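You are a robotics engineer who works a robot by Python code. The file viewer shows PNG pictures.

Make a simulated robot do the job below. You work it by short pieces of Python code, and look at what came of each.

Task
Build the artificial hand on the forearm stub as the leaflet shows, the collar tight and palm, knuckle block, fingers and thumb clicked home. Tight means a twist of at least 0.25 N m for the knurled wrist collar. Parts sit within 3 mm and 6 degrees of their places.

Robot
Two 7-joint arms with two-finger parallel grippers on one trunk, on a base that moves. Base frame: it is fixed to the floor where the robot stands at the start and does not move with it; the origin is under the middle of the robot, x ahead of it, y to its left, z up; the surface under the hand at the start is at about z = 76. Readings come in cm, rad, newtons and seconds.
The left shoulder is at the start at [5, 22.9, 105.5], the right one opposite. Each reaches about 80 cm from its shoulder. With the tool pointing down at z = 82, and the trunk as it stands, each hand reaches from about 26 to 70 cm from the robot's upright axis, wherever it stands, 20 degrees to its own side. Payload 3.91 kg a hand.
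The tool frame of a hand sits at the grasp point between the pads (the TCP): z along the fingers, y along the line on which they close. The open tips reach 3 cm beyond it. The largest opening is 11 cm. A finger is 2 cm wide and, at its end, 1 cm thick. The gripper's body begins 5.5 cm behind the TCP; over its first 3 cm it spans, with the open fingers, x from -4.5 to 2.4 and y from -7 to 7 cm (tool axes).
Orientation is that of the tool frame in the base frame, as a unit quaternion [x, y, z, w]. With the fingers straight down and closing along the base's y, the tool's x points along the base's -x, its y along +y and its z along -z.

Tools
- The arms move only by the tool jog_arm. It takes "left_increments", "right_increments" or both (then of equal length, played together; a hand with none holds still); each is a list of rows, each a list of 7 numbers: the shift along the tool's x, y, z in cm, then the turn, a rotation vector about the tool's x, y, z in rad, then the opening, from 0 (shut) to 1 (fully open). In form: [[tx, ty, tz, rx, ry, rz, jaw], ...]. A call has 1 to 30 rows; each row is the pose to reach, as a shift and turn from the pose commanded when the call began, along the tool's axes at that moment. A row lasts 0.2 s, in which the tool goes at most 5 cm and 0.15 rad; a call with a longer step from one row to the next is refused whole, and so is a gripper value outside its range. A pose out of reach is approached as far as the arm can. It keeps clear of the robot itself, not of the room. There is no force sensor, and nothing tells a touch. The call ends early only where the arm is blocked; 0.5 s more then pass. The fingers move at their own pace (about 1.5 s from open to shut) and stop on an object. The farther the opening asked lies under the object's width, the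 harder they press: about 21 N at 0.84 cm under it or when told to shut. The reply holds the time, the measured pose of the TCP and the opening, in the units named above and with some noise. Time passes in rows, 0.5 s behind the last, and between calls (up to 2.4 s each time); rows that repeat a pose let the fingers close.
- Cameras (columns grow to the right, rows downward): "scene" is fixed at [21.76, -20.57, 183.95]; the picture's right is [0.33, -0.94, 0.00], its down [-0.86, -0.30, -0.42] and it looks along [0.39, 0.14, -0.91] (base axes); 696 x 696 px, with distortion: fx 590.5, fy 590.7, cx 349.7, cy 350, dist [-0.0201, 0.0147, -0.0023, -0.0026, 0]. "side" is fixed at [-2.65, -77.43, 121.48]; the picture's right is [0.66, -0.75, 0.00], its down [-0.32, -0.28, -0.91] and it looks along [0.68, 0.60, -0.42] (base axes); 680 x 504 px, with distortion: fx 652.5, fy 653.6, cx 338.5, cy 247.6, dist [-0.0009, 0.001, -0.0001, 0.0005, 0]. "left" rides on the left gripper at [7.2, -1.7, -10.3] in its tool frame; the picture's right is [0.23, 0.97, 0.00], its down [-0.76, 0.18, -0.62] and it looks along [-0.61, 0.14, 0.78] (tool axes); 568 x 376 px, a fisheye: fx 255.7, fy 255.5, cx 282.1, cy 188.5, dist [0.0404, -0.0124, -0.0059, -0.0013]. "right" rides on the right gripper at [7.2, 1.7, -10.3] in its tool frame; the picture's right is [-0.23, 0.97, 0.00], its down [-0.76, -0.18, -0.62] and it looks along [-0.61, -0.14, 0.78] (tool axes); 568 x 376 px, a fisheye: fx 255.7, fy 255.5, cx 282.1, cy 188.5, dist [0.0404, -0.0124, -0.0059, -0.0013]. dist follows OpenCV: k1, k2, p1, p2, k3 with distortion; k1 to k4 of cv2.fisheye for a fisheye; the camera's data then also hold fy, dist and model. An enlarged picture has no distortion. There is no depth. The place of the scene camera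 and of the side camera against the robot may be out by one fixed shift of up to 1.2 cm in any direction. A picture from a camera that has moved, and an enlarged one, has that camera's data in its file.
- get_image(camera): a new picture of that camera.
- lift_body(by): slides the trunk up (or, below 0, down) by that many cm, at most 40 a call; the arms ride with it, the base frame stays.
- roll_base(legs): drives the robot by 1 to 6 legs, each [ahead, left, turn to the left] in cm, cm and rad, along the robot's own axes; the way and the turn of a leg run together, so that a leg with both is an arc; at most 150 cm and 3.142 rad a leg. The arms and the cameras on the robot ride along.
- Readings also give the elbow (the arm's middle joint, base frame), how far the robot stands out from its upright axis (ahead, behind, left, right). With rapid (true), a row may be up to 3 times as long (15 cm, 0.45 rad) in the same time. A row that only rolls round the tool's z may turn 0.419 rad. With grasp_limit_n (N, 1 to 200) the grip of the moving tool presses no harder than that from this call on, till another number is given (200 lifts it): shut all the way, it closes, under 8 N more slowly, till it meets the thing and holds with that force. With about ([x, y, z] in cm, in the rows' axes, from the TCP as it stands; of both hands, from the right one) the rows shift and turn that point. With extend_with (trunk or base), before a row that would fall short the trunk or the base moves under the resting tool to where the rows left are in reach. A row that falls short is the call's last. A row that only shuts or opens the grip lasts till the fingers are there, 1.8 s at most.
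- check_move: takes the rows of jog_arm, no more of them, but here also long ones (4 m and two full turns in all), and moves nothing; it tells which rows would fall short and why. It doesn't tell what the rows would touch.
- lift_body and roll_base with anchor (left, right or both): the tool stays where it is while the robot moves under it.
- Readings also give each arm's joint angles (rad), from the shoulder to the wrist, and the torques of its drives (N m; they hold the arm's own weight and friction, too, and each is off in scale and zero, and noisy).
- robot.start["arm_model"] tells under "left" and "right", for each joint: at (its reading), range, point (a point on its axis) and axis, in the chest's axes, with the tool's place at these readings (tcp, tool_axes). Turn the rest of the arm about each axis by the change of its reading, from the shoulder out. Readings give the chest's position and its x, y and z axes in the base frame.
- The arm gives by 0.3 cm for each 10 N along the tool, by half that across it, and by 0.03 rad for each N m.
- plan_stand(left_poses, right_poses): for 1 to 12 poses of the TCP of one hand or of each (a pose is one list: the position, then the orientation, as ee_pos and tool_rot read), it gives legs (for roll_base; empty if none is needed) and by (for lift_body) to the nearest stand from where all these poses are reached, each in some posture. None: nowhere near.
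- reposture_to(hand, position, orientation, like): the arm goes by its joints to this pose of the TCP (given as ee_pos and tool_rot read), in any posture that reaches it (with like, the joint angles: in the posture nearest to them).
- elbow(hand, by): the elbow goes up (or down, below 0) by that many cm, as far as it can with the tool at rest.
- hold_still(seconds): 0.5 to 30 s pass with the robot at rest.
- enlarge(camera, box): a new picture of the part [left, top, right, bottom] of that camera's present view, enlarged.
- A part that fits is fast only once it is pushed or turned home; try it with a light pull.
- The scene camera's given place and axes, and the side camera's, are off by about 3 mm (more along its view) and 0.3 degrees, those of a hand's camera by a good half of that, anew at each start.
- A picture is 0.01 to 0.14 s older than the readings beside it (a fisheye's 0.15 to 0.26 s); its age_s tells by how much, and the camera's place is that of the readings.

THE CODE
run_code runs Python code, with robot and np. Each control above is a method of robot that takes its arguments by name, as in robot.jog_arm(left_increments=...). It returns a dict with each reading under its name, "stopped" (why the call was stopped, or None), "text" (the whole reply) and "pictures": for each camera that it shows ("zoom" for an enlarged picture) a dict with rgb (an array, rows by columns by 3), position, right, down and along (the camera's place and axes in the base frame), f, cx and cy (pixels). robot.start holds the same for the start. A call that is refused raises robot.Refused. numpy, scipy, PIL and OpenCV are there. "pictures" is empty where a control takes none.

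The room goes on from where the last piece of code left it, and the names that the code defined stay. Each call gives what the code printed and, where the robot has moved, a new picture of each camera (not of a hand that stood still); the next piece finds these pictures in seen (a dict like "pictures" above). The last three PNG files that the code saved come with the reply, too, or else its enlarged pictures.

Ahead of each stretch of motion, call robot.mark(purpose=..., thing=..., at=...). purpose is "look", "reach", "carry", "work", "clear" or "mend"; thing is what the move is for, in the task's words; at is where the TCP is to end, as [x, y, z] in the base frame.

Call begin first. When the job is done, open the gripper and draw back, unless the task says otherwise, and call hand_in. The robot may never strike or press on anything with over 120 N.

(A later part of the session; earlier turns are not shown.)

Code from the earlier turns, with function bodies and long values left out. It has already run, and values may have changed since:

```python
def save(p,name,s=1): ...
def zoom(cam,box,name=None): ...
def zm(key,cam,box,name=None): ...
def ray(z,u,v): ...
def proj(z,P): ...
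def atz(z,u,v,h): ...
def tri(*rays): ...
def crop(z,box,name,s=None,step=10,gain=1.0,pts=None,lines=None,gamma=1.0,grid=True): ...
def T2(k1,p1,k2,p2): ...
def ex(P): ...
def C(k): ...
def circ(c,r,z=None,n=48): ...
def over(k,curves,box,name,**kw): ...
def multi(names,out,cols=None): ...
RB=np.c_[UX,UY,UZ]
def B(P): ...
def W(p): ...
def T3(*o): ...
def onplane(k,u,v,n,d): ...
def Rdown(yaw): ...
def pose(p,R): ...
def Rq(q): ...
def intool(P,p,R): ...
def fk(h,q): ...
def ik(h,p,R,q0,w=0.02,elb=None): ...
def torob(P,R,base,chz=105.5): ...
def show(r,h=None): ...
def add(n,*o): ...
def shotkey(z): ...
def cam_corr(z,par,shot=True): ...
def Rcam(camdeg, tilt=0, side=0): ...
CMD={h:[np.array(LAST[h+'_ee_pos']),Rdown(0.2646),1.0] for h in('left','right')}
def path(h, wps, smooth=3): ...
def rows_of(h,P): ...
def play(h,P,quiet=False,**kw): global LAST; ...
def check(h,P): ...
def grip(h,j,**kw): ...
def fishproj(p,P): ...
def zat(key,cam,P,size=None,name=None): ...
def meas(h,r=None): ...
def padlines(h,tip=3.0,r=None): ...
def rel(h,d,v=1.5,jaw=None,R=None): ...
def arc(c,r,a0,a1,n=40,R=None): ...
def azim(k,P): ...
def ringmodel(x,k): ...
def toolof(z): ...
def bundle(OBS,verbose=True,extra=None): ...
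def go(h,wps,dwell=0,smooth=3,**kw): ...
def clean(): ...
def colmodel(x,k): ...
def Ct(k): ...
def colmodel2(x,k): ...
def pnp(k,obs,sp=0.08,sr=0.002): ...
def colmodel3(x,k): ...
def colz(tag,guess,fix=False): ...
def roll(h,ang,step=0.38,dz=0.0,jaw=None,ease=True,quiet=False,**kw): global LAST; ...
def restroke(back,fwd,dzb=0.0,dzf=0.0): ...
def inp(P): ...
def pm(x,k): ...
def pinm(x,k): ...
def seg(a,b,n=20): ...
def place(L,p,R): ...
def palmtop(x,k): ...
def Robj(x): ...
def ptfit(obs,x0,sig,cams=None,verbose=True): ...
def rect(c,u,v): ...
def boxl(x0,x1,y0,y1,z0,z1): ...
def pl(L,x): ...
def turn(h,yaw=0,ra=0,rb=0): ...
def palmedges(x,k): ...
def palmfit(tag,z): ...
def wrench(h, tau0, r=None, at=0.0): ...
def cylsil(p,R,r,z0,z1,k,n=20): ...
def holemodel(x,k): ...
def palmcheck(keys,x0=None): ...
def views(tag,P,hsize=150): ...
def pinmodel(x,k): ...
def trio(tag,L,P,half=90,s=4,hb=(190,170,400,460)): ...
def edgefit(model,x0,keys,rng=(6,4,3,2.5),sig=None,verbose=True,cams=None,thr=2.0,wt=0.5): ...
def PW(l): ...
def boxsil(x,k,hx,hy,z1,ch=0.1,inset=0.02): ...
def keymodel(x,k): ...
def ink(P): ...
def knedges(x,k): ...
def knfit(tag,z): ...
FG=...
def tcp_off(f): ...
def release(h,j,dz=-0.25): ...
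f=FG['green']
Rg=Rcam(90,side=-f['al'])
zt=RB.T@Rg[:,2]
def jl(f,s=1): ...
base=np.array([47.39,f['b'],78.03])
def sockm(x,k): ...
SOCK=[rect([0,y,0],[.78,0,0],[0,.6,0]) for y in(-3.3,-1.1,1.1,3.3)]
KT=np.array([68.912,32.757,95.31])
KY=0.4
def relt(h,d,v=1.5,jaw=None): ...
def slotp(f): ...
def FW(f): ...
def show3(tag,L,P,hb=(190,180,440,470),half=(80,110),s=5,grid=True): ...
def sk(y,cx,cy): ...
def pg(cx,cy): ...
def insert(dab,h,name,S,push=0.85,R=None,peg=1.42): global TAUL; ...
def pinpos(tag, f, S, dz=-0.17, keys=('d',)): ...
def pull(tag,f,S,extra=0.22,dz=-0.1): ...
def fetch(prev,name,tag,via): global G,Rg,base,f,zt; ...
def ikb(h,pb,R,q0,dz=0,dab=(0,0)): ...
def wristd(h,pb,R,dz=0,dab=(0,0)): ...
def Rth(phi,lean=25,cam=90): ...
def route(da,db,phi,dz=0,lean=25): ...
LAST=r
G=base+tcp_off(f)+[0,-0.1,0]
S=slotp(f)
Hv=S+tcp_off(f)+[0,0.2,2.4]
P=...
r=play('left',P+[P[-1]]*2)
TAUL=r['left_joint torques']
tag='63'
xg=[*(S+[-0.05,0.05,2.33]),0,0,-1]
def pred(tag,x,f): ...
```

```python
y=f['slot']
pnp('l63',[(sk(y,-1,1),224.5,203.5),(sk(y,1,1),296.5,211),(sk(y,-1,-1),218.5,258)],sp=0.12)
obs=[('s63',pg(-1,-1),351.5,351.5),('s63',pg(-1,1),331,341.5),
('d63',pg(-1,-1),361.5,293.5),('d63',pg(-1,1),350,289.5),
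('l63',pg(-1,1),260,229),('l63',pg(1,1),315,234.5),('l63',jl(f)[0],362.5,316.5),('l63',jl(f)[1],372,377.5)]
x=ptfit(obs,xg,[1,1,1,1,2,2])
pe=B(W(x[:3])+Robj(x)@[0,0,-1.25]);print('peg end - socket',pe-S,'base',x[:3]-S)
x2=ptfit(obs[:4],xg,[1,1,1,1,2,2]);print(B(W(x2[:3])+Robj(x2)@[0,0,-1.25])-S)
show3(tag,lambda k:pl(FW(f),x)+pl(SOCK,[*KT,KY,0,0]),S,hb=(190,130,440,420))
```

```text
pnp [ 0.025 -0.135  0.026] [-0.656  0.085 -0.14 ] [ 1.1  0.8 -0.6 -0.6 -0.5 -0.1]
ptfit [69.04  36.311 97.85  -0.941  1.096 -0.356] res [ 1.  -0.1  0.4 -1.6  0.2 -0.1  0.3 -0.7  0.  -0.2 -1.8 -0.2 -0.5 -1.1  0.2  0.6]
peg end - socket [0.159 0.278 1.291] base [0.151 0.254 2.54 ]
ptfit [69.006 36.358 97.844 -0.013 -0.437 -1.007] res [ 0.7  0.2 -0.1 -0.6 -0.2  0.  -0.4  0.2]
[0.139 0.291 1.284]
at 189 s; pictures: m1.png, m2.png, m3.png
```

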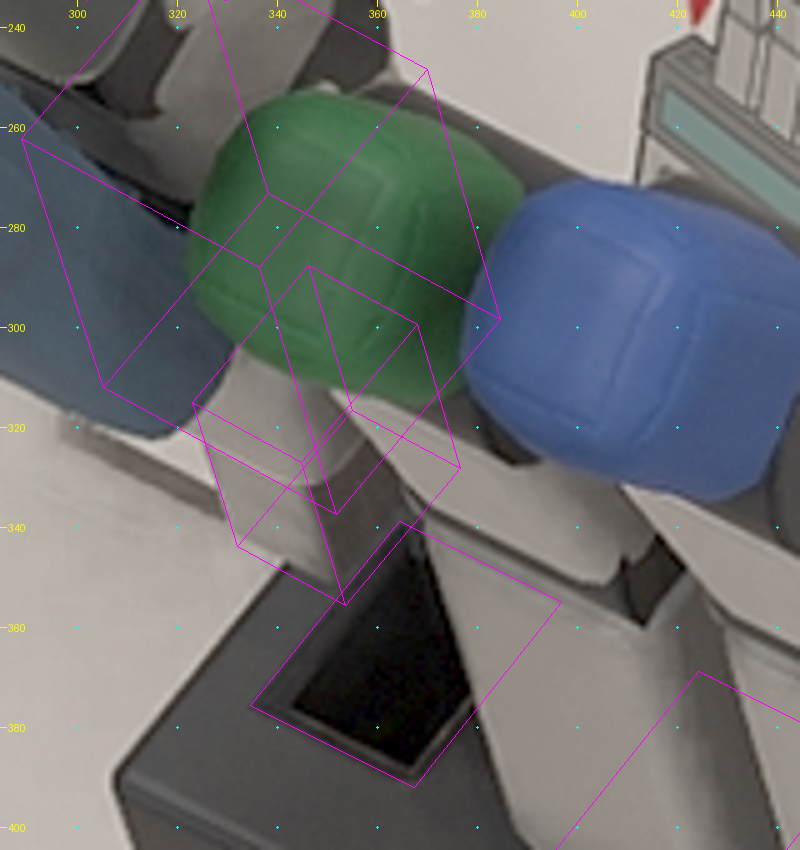

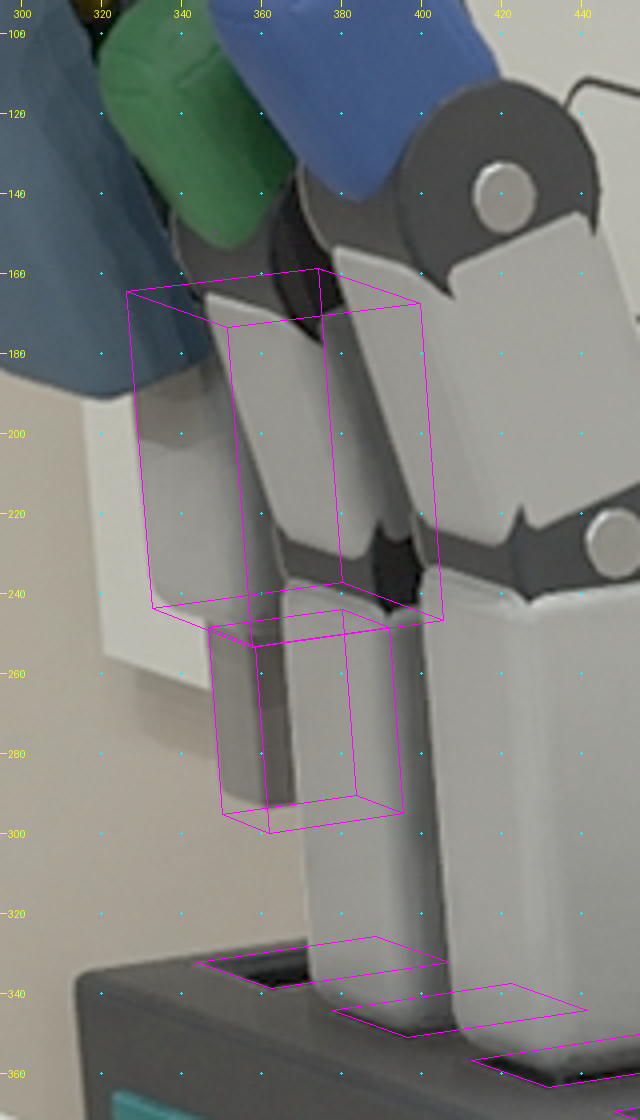

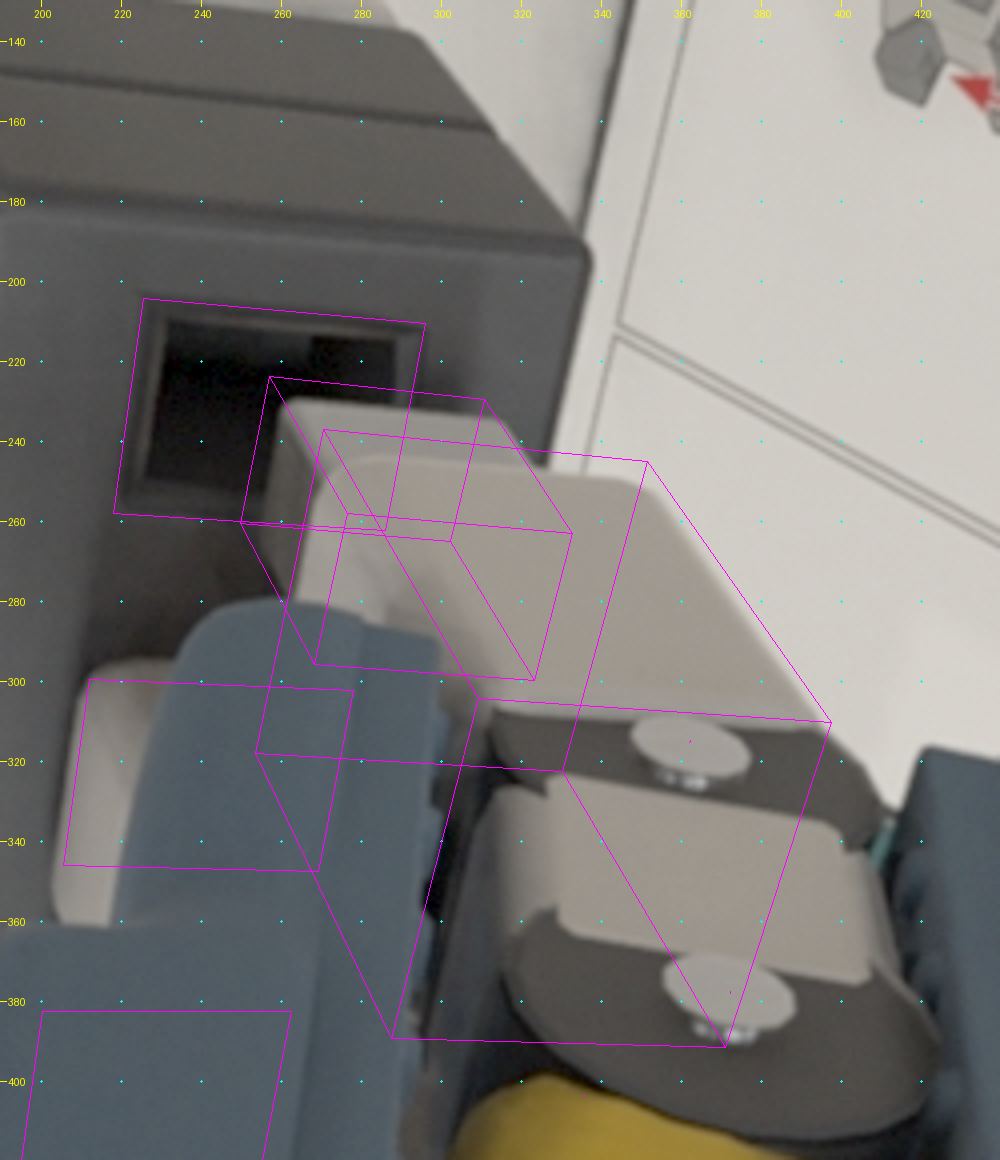

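```python
ok=insert([-0.15,-0.27],1.29,'yellow finger',S);print(ok)
tag='64';views(tag,S+[0,0,0.5],150);clean()
xs=[*(S+[0,0,-0.09]),0,0,0]
show3(tag,lambda k:pl(FW(f),xs)+pl(SOCK,[*KT,KY,0,0]),S,hb=(190,130,440,420))
```

```text
left bench [ 67.795  35.952 101.57 ] cam yaw 89.99 z [ 0.344 -0.001 -0.939] open 1.9 
  q [1.812, 0.768, -1.503, 1.353, 1.494, -1.546, -0.984] tau [12.97, -0.42, 7.12, 0.23, 0.25, 0.03, 0.02] elbow [ 36.434  51.009 111.25 ]
clock 190.8 stopped None
  err bench [-0.018 -0.035  0.177] rot mrad [-0.57  -5.551 -0.182]
F [0.269 0.949 4.67 ]
False
at 191 s; pictures: scene, left, side, m1.png, m2.png, m3.png
```

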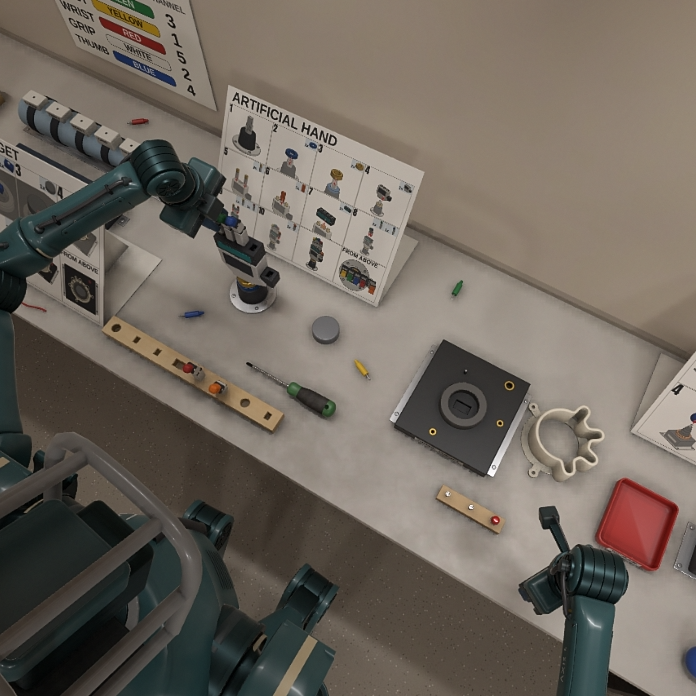

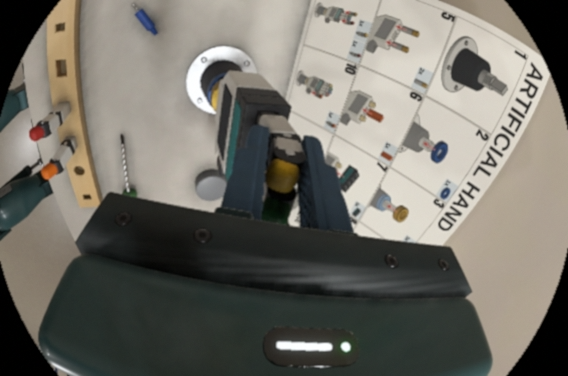

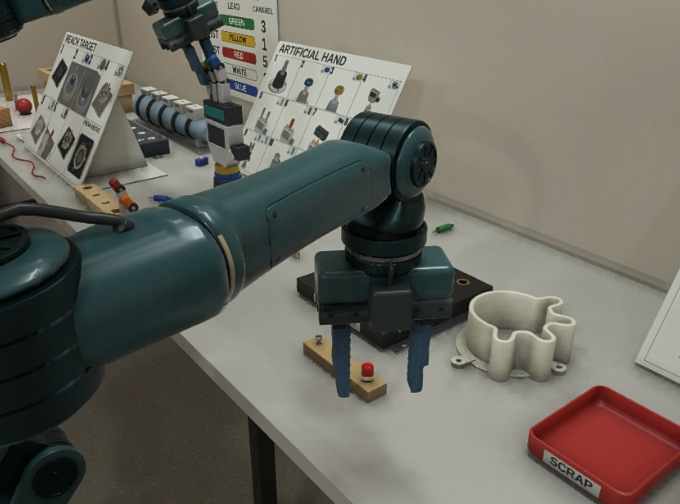

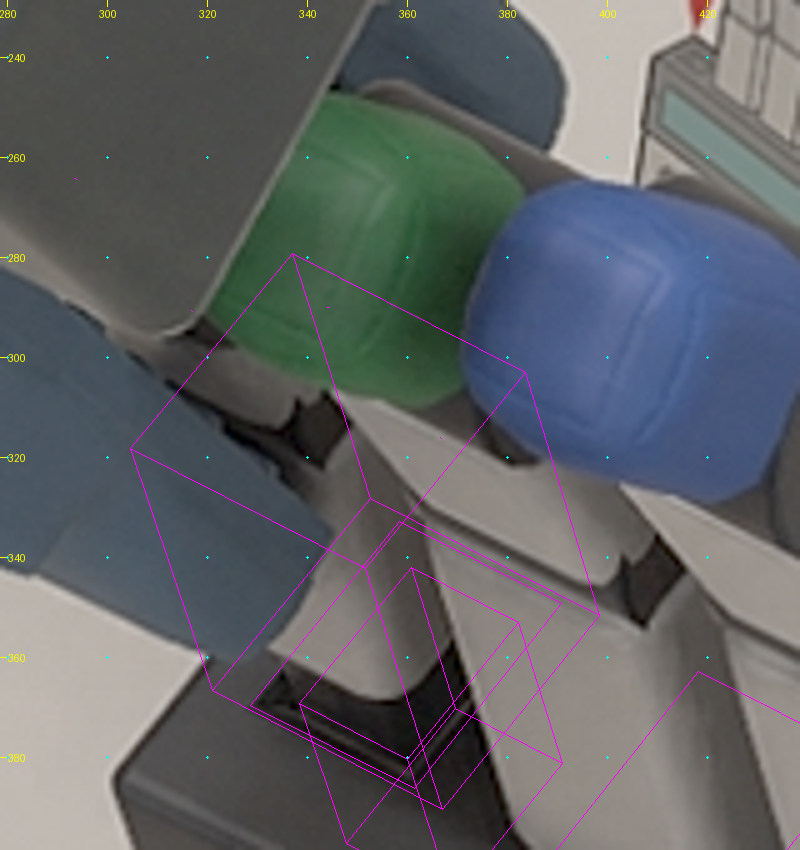

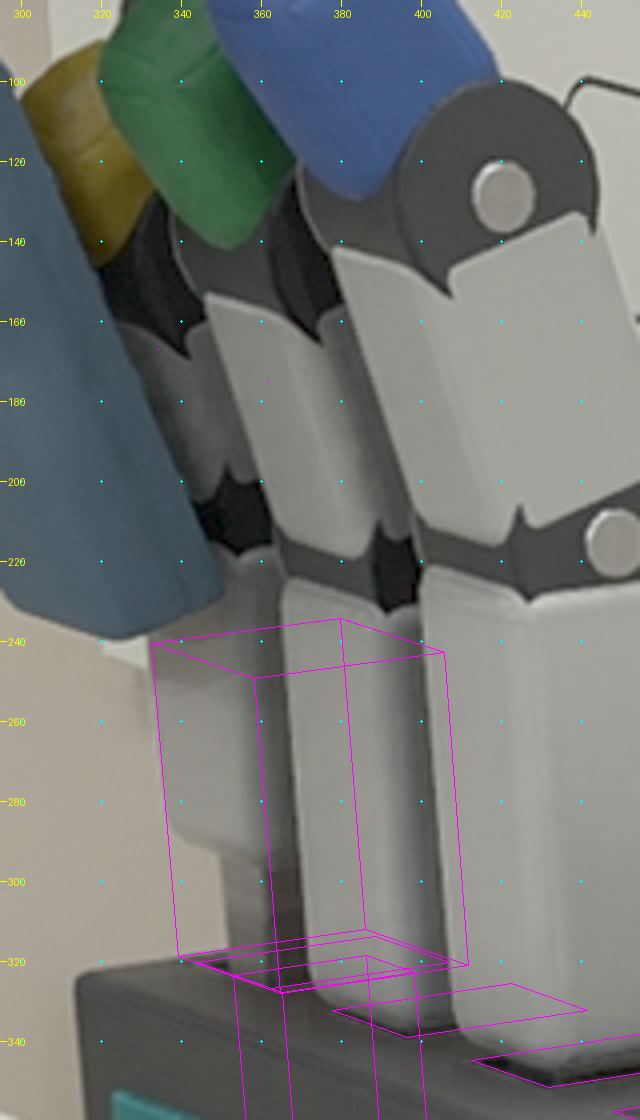

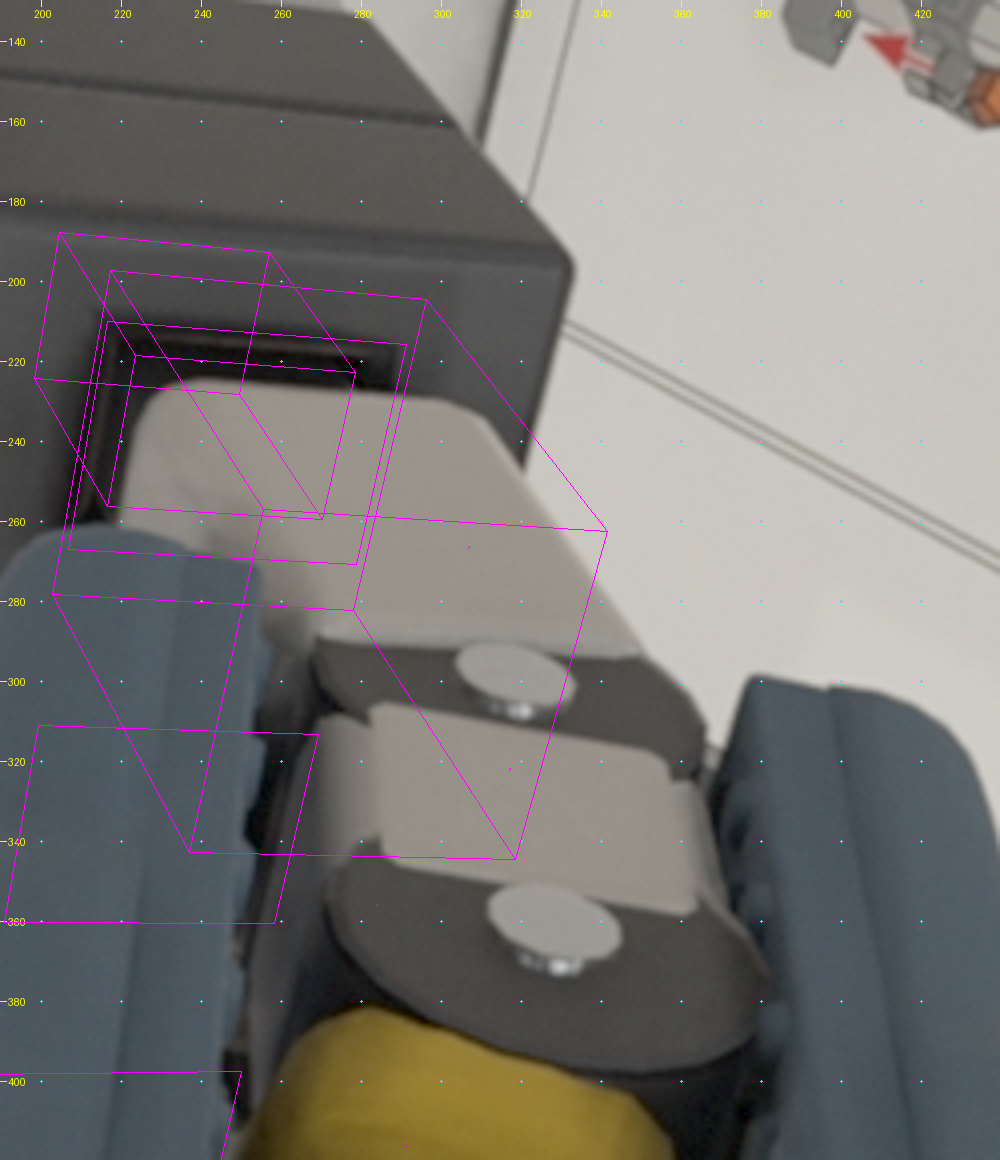

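```python
robot.mark(purpose='work',thing='yellow finger',at=[float(v) for v in CMD['left'][0]-[0,0,0.8]])
r=go('left',[rel('left',[0,0.02,-1.72],0.3)],smooth=1);print(wrench('left',TAUL,at=7))
tag='65';views(tag,S+[0,0,0.5],150);clean()
show3(tag,lambda k:pl(FW(f),xs)+pl(SOCK,[*KT,KY,0,0]),S,hb=(190,130,440,420),grid=False)
```

```text
left bench [ 67.822  35.917 100.77 ] cam yaw 90.06 z [ 0.355  0.001 -0.935] open 1.9 
  q [1.789, 0.78, -1.501, 1.375, 1.478, -1.522, -0.974] tau [5.21, -1.19, 1.05, 1.15, 1.16, -0.33, 0.1] elbow [ 36.487  51.264 110.79 ]
clock 192.2 stopped None
  err bench [ 0.009 -0.09   1.097] rot mrad [  0.321 -17.407   0.992]
[-2.424  2.964 20.598]
at 192 s; pictures: scene, left, side, m1.png, m2.png, m3.png
```

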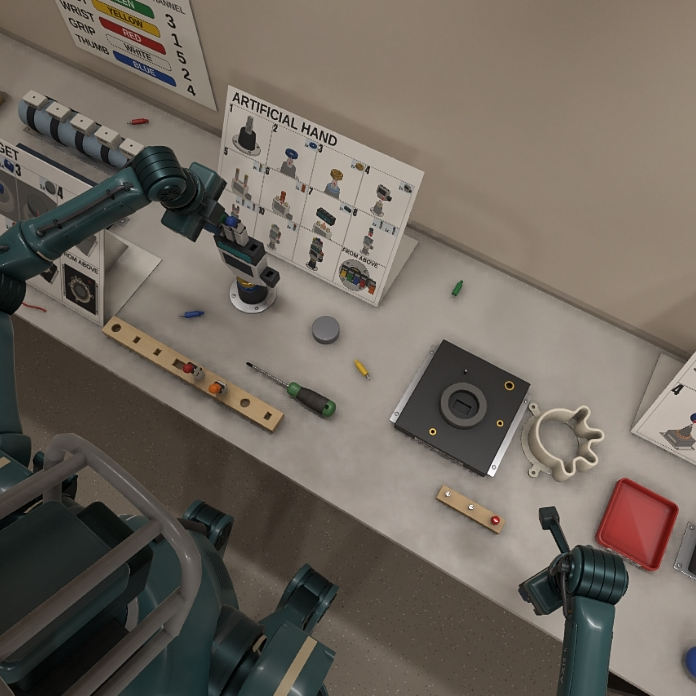

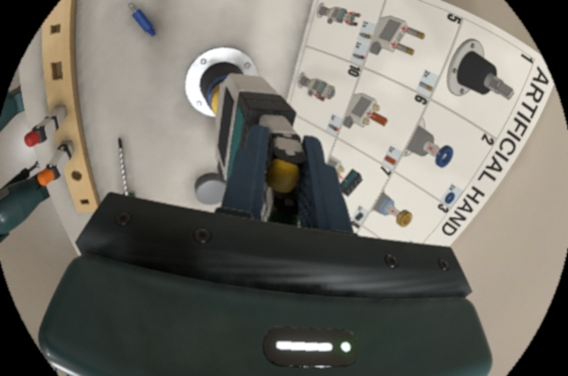

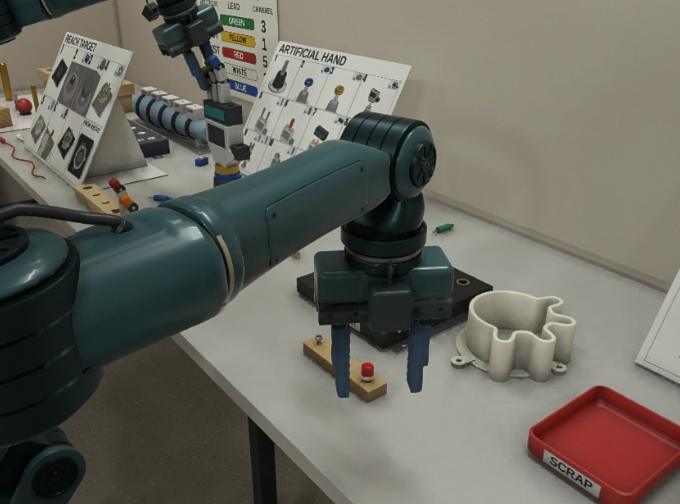

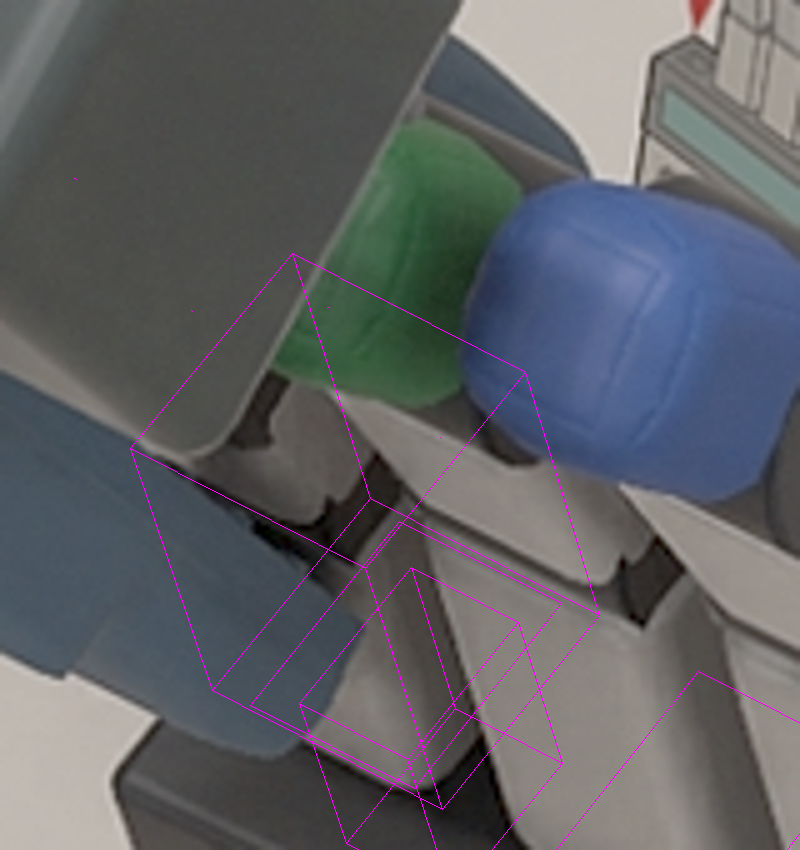

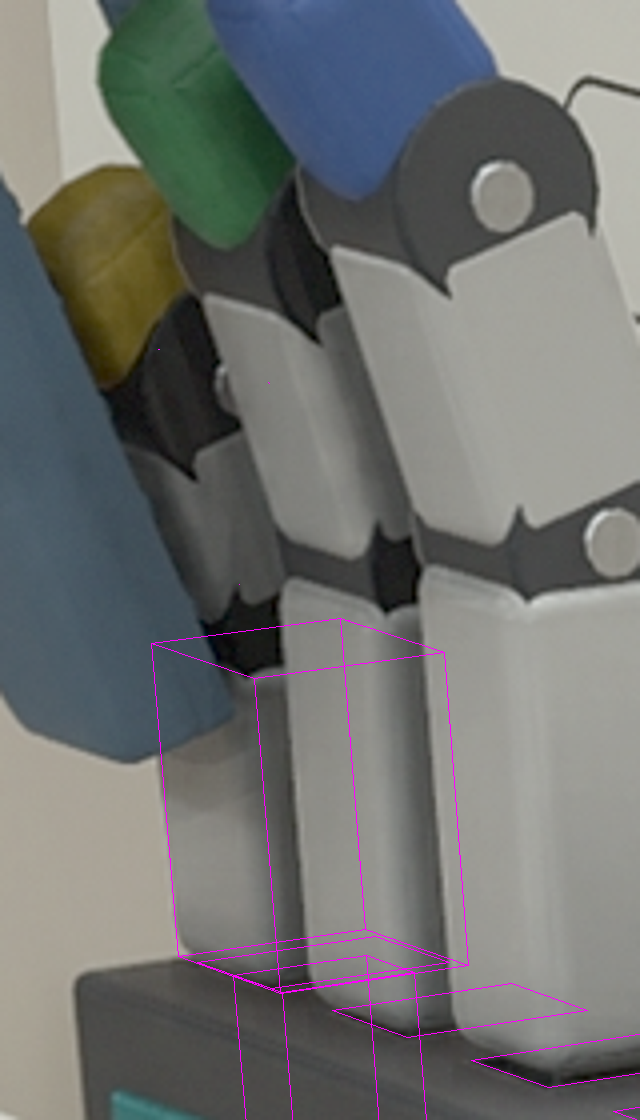

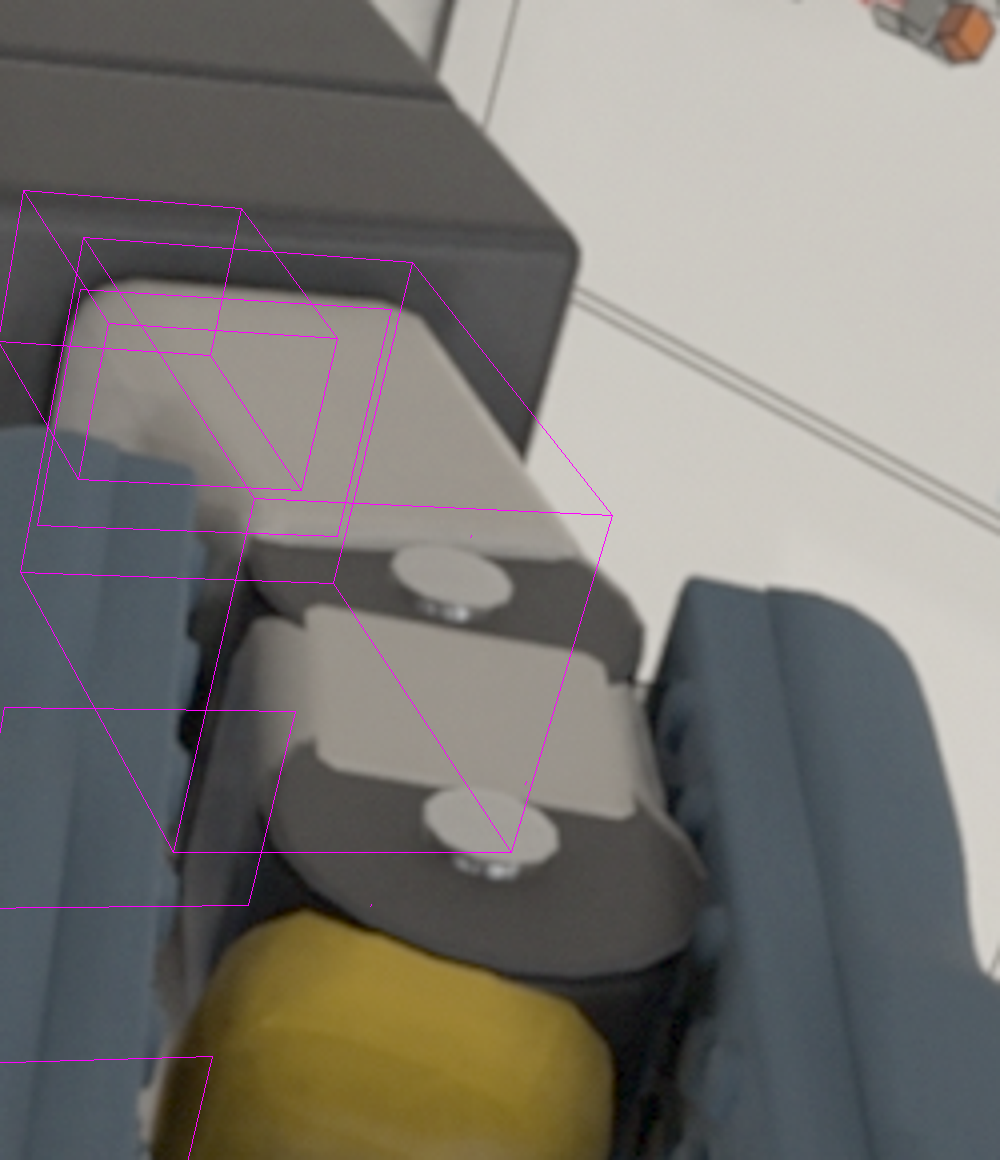

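```python
e=LAST['left_ee_pos'][2]-CMD['left'][0][2]
r=go('left',[rel('left',[0,0,e+0.24],0.45)],smooth=1);print(wrench('left',TAUL,at=7))
zat('d66','side',W(S+[0,0,1.5]),name='d.png');clean()
c=proj(C('d66'),W(S)).astype(int)
over('d66',pl(FW(f),xs)+pl(SOCK,[*KT,KY,0,0]),[c[0]-80,c[1]-240,c[0]+80,c[1]+40],'m2.png',s=4,grid=False,gamma=.6)
```

```text
left bench [ 67.795  36.003 100.67 ] cam yaw 89.94 z [ 0.338 -0.005 -0.941] open 1.92 
  q [1.803, 0.775, -1.52, 1.363, 1.499, -1.524, -0.981] tau [17.92, -0.4, 10.47, -1.02, -0.39, 0.11, -0.07] elbow [ 36.616  50.963 111.28 ]
clock 193.0 stopped None
  err bench [-0.018 -0.004 -0.34 ] rot mrad [-5.395  0.981 -1.024]
[ 2.045 -0.932 -5.087]
at 193 s; pictures: scene, side, m2.png
```

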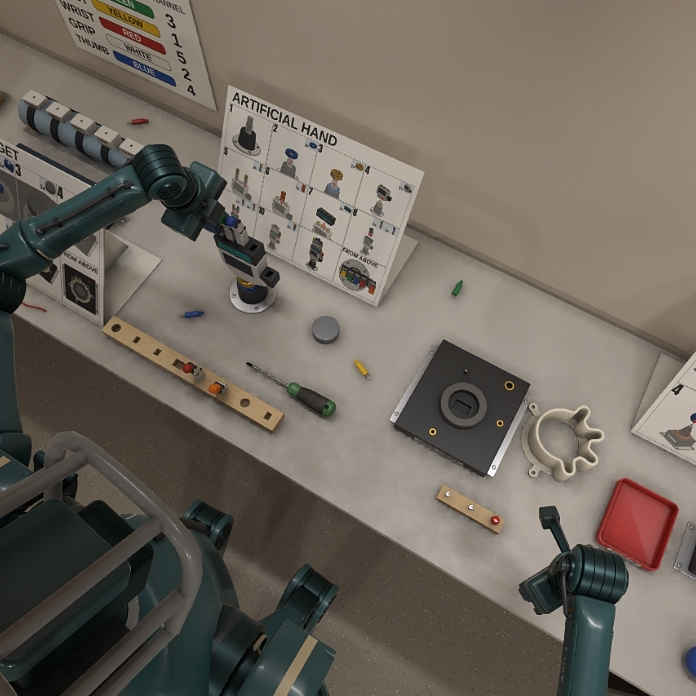

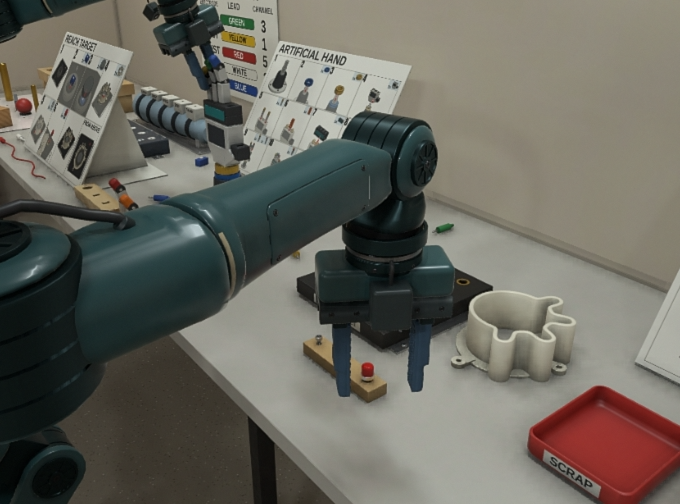

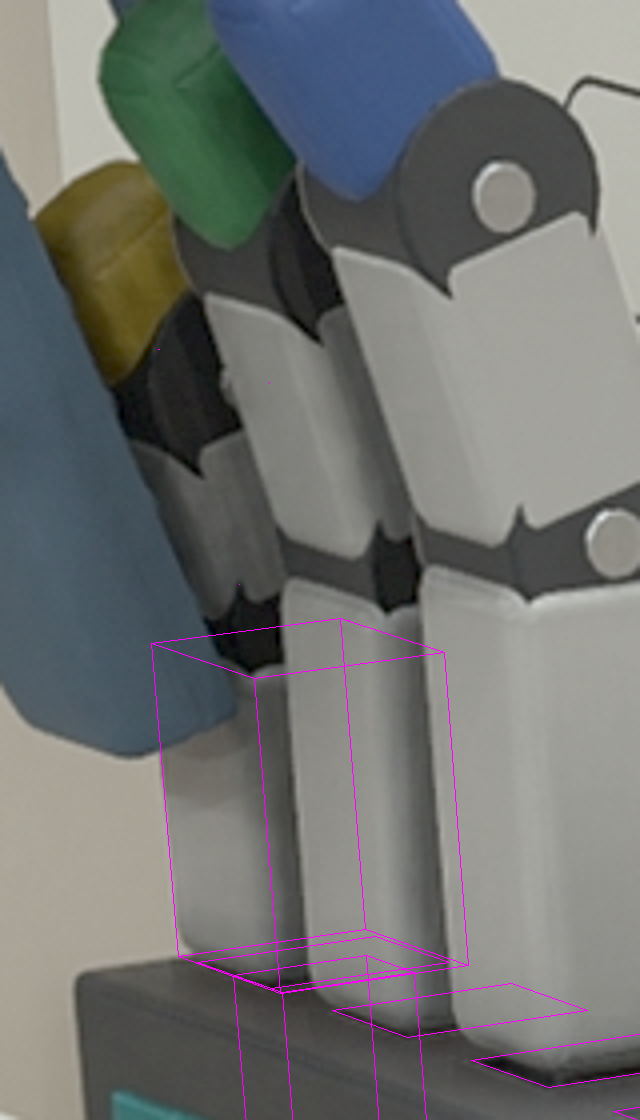

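```python
robot.mark(purpose='clear',thing='yellow finger',at=[float(v) for v in CMD['left'][0]-6.5*CMD['left'][1][:,2]])
r=release('left',0.33,-0.2)
f=FG['red'];base=np.array([47.40,f['b'],78.03]);G=base+tcp_off(f)+[0,-0.22,0];Rg=Rcam(90,side=-f['al']);zt=RB.T@Rg[:,2]
robot.mark(purpose='reach',thing='red finger',at=[float(v) for v in W(G)])
P=path('left',[relt('left',[0,0,-7.2],2.2),(W([57,35,106]),Rg,0.34,4.2),(W(G-9*zt+[1.0,0.3,0]),None,0.34,3.8),(W(G-5.0*zt),None,0.33,2.2),(W(G),None,0.3,1.5)])
t=robot.check_move(left_increments=rows_of('left',P))['text'];print(t)
if 'every row' in t:
    r=play('left',P+[P[-1]]*2)
    zat('l67','left',W(G),150,'l.png');zat('d67k','side',W(KT+[0,0,3]),name='d.png')
    print([proj(C('l67'),W(base+j)) for j in jl(f)])
```

```text
every row is in reach
left bench [46.534 29.761 84.24 ] cam yaw 90.18 z [ 0.349 -0.004 -0.937] open 3.38 
  q [1.536, 1.115, -1.691, 2.37, 1.105, -1.374, -0.253] tau [9.87, 0.56, 7.61, 0.96, -0.28, 0.06, -0.05] elbow [ 28.741  57.761 105.14 ]
clock 198.2 stopped None
  err bench [ 0.059 -0.199 -0.046] rot mrad [-5.053  1.794  3.157]
[array([304.139, 125.794]), array([322.385, 207.495])]
at 198 s; pictures: scene, left, side, l.png, d.png
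```

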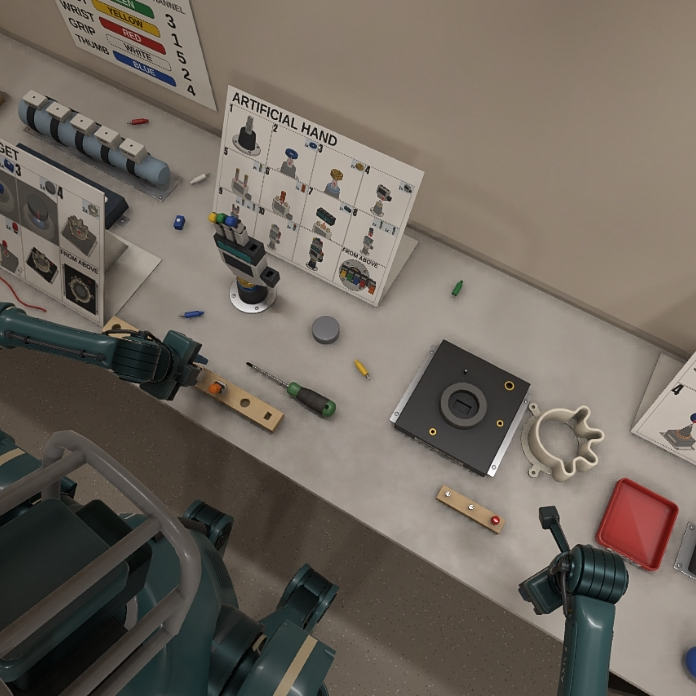

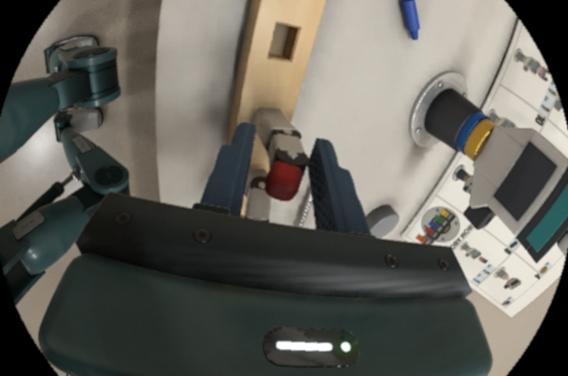

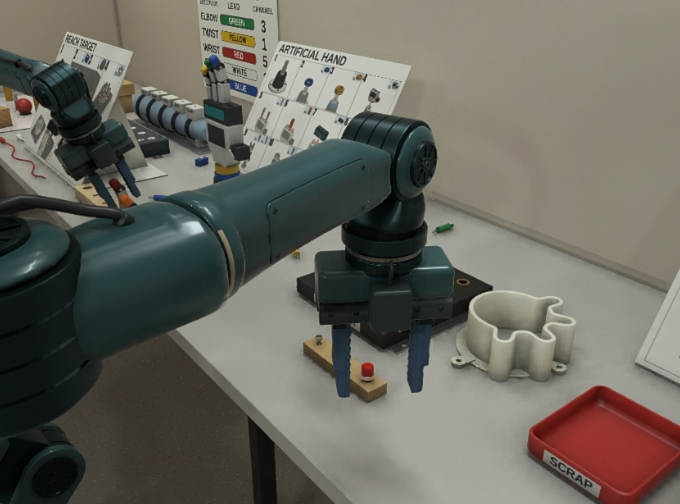

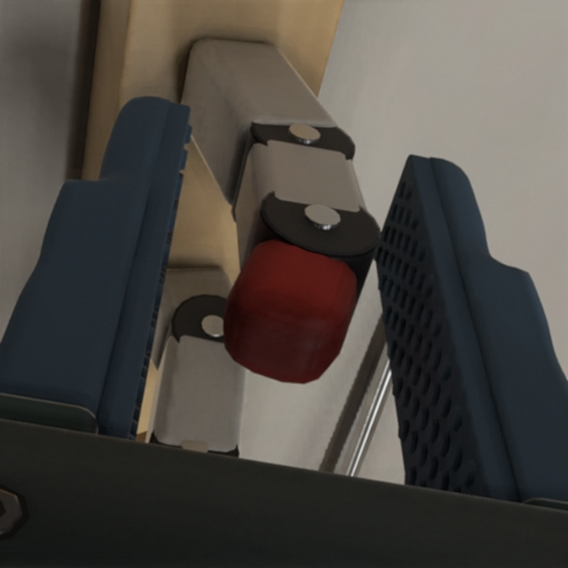

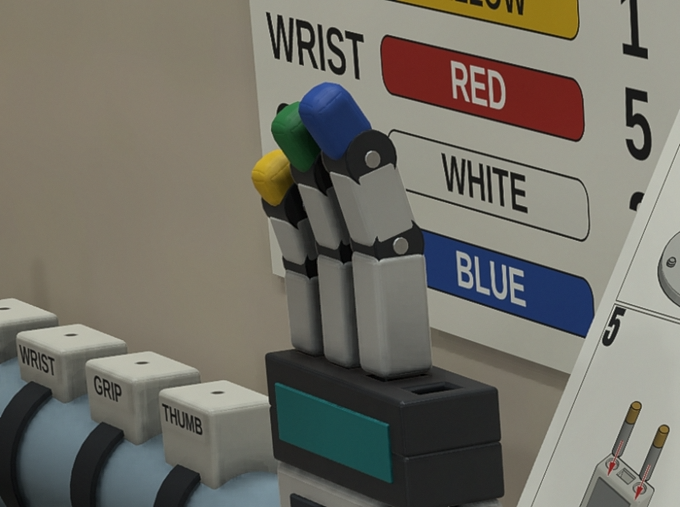

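```python
p0=CMD['left'][0]+W([0,0.06,0])-W([0,0,0]);R0=CMD['left'][1]
r=play('left',[(p0,R0,0.27),(p0,R0,0.0),(p0,R0,0.0),(p0,R0,0.0)])
zat('l68','left',W(G),150,'l.png');print([proj(C('l68'),W(base+j)) for j in jl(f)])
S=slotp(f);Hv=S+tcp_off(f)+[0,-0.3,2.4]
P=path('left',[rel('left',[0,0,2.6],0.9),rel('left',[0.8,0,9],3),(W([57.5,28.8,103.3]),None,None,4.2),(W(Hv+[-4.5,-0.8,0.8]),None,None,2.6),(W(Hv+[-1,-0.5,0.4]),None,None,1.4),(W(Hv),None,None,0.7)])
check('left',P);print(np.round([B(p[0]) for p in P],2))
```

```text
left bench [46.483 30.026 84.28 ] cam yaw 90.18 z [ 0.349 -0.004 -0.937] open 1.96 
  q [1.536, 1.121, -1.691, 2.368, 1.107, -1.372, -0.26] tau [9.08, 0.25, 7.38, 0.91, -0.43, 0.03, 0.01] elbow [ 28.391  57.938 105.2  ]
clock 199.6 stopped None
  err bench [ 0.008  0.006 -0.006] rot mrad [-5.053  1.794  3.157]
[array([303.026, 124.872]), array([319.993, 206.873])]
18 every row is in reach
[[ 46.48  30.02  84.57]
 [ 46.48  30.02  85.13]
 [ 46.48  30.02  85.98]
 [ 46.58  30.02  87.44]
 [ 46.81  30.02  89.54]
 [ 47.69  29.95  92.29]
 [ 49.39  29.76  95.07]
 [ 51.92  29.47  97.83]
 [ 54.73  29.13 100.58]
 [ 57.39  28.85 102.6 ]
 [ 59.91  28.62 103.89]
 [ 62.11  28.49 104.35]
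 [ 63.96  28.46 104.57]
 [ 65.45  28.52 104.54]
 [ 66.55  28.68 104.38]
 [ 67.41  28.89 104.18]
 [ 67.83  29.06 104.04]
 [ 68.01  29.16 103.97]]
at 200 s; pictures: scene, left, side, l.png
```

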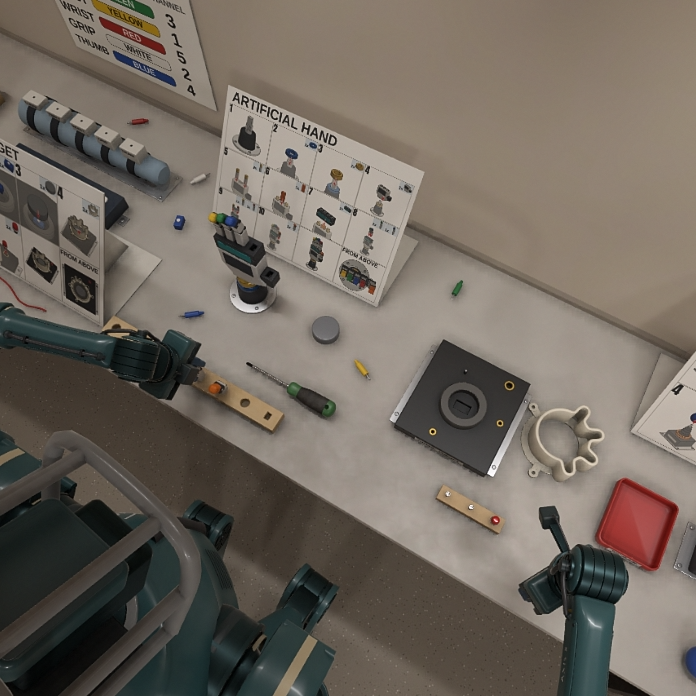

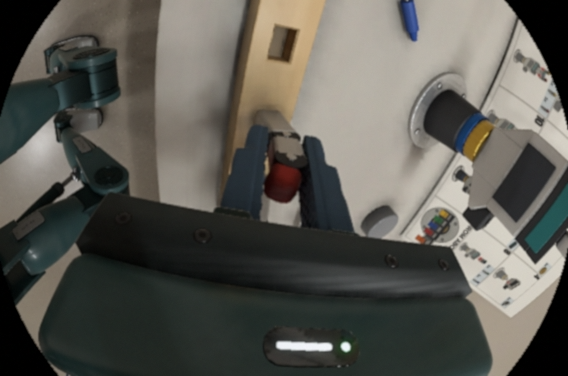

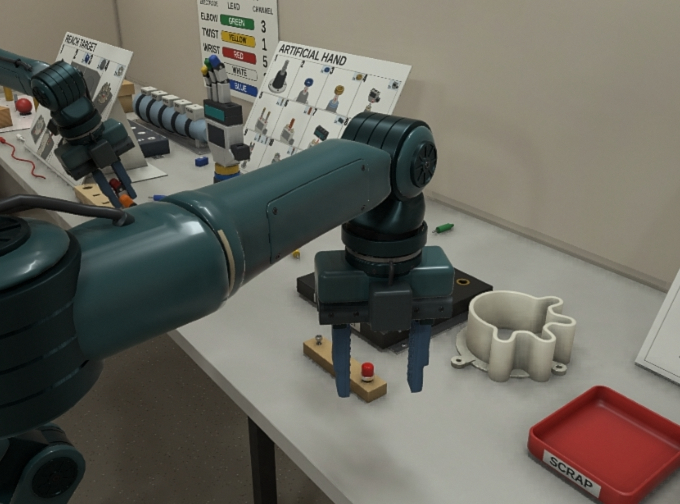

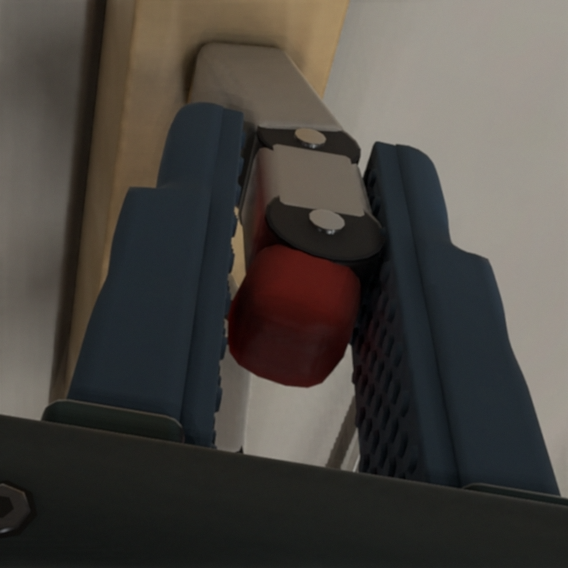

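```python
robot.mark(purpose='carry',thing='red finger',at=[float(v) for v in W(S+tcp_off(f))])
r=play('left',P+[P[-1]]*2);TAUL=r['left_joint torques']
tag='69';views(tag,S+[0,0,1.3],150);clean()
xg=[*(S+[0.05,-0.25,2.45]),0,0,0]
show3(tag,lambda k:pl(FW(f),xg)+pl(SOCK,[*KT,KY,0,0]),S,hb=(190,170,440,460))
pred(tag,xg,f)
```

```text
left bench [ 67.902  29.241 104.   ] cam yaw 90.18 z [ 0.349 -0.004 -0.937] open 1.95 
  q [1.85, 0.618, -1.489, 1.323, 1.501, -1.59, -0.864] tau [15.79, -0.19, 8.56, -1.01, -0.3, 0.21, -0.01] elbow [ 38.952  47.259 112.79 ]
clock 203.7 stopped None
  err bench [-0.108  0.084  0.034] rot mrad [-5.053  1.794  3.157]
s [array([365.6, 267.7]), array([340.9, 233.8])] [array([363.9, 372.2]), array([385.5, 344.4]), array([342., 361.]), array([363.7, 333.3])]
d [array([378.6, 146.2]), array([354. ,  66.9])] [array([364.6, 311.5]), array([398.1, 306.4]), array([351.8, 307. ]), array([385.3, 302. ])]
l [array([355.3, 352.3]), array([371.8, 428.8])] [array([237.6, 292.3]), array([287.3, 295.9]), array([243.5, 257.5]), array([294.3, 262. ])]
at 204 s; pictures: scene, left, side, m1.png, m2.png, m3.png
```

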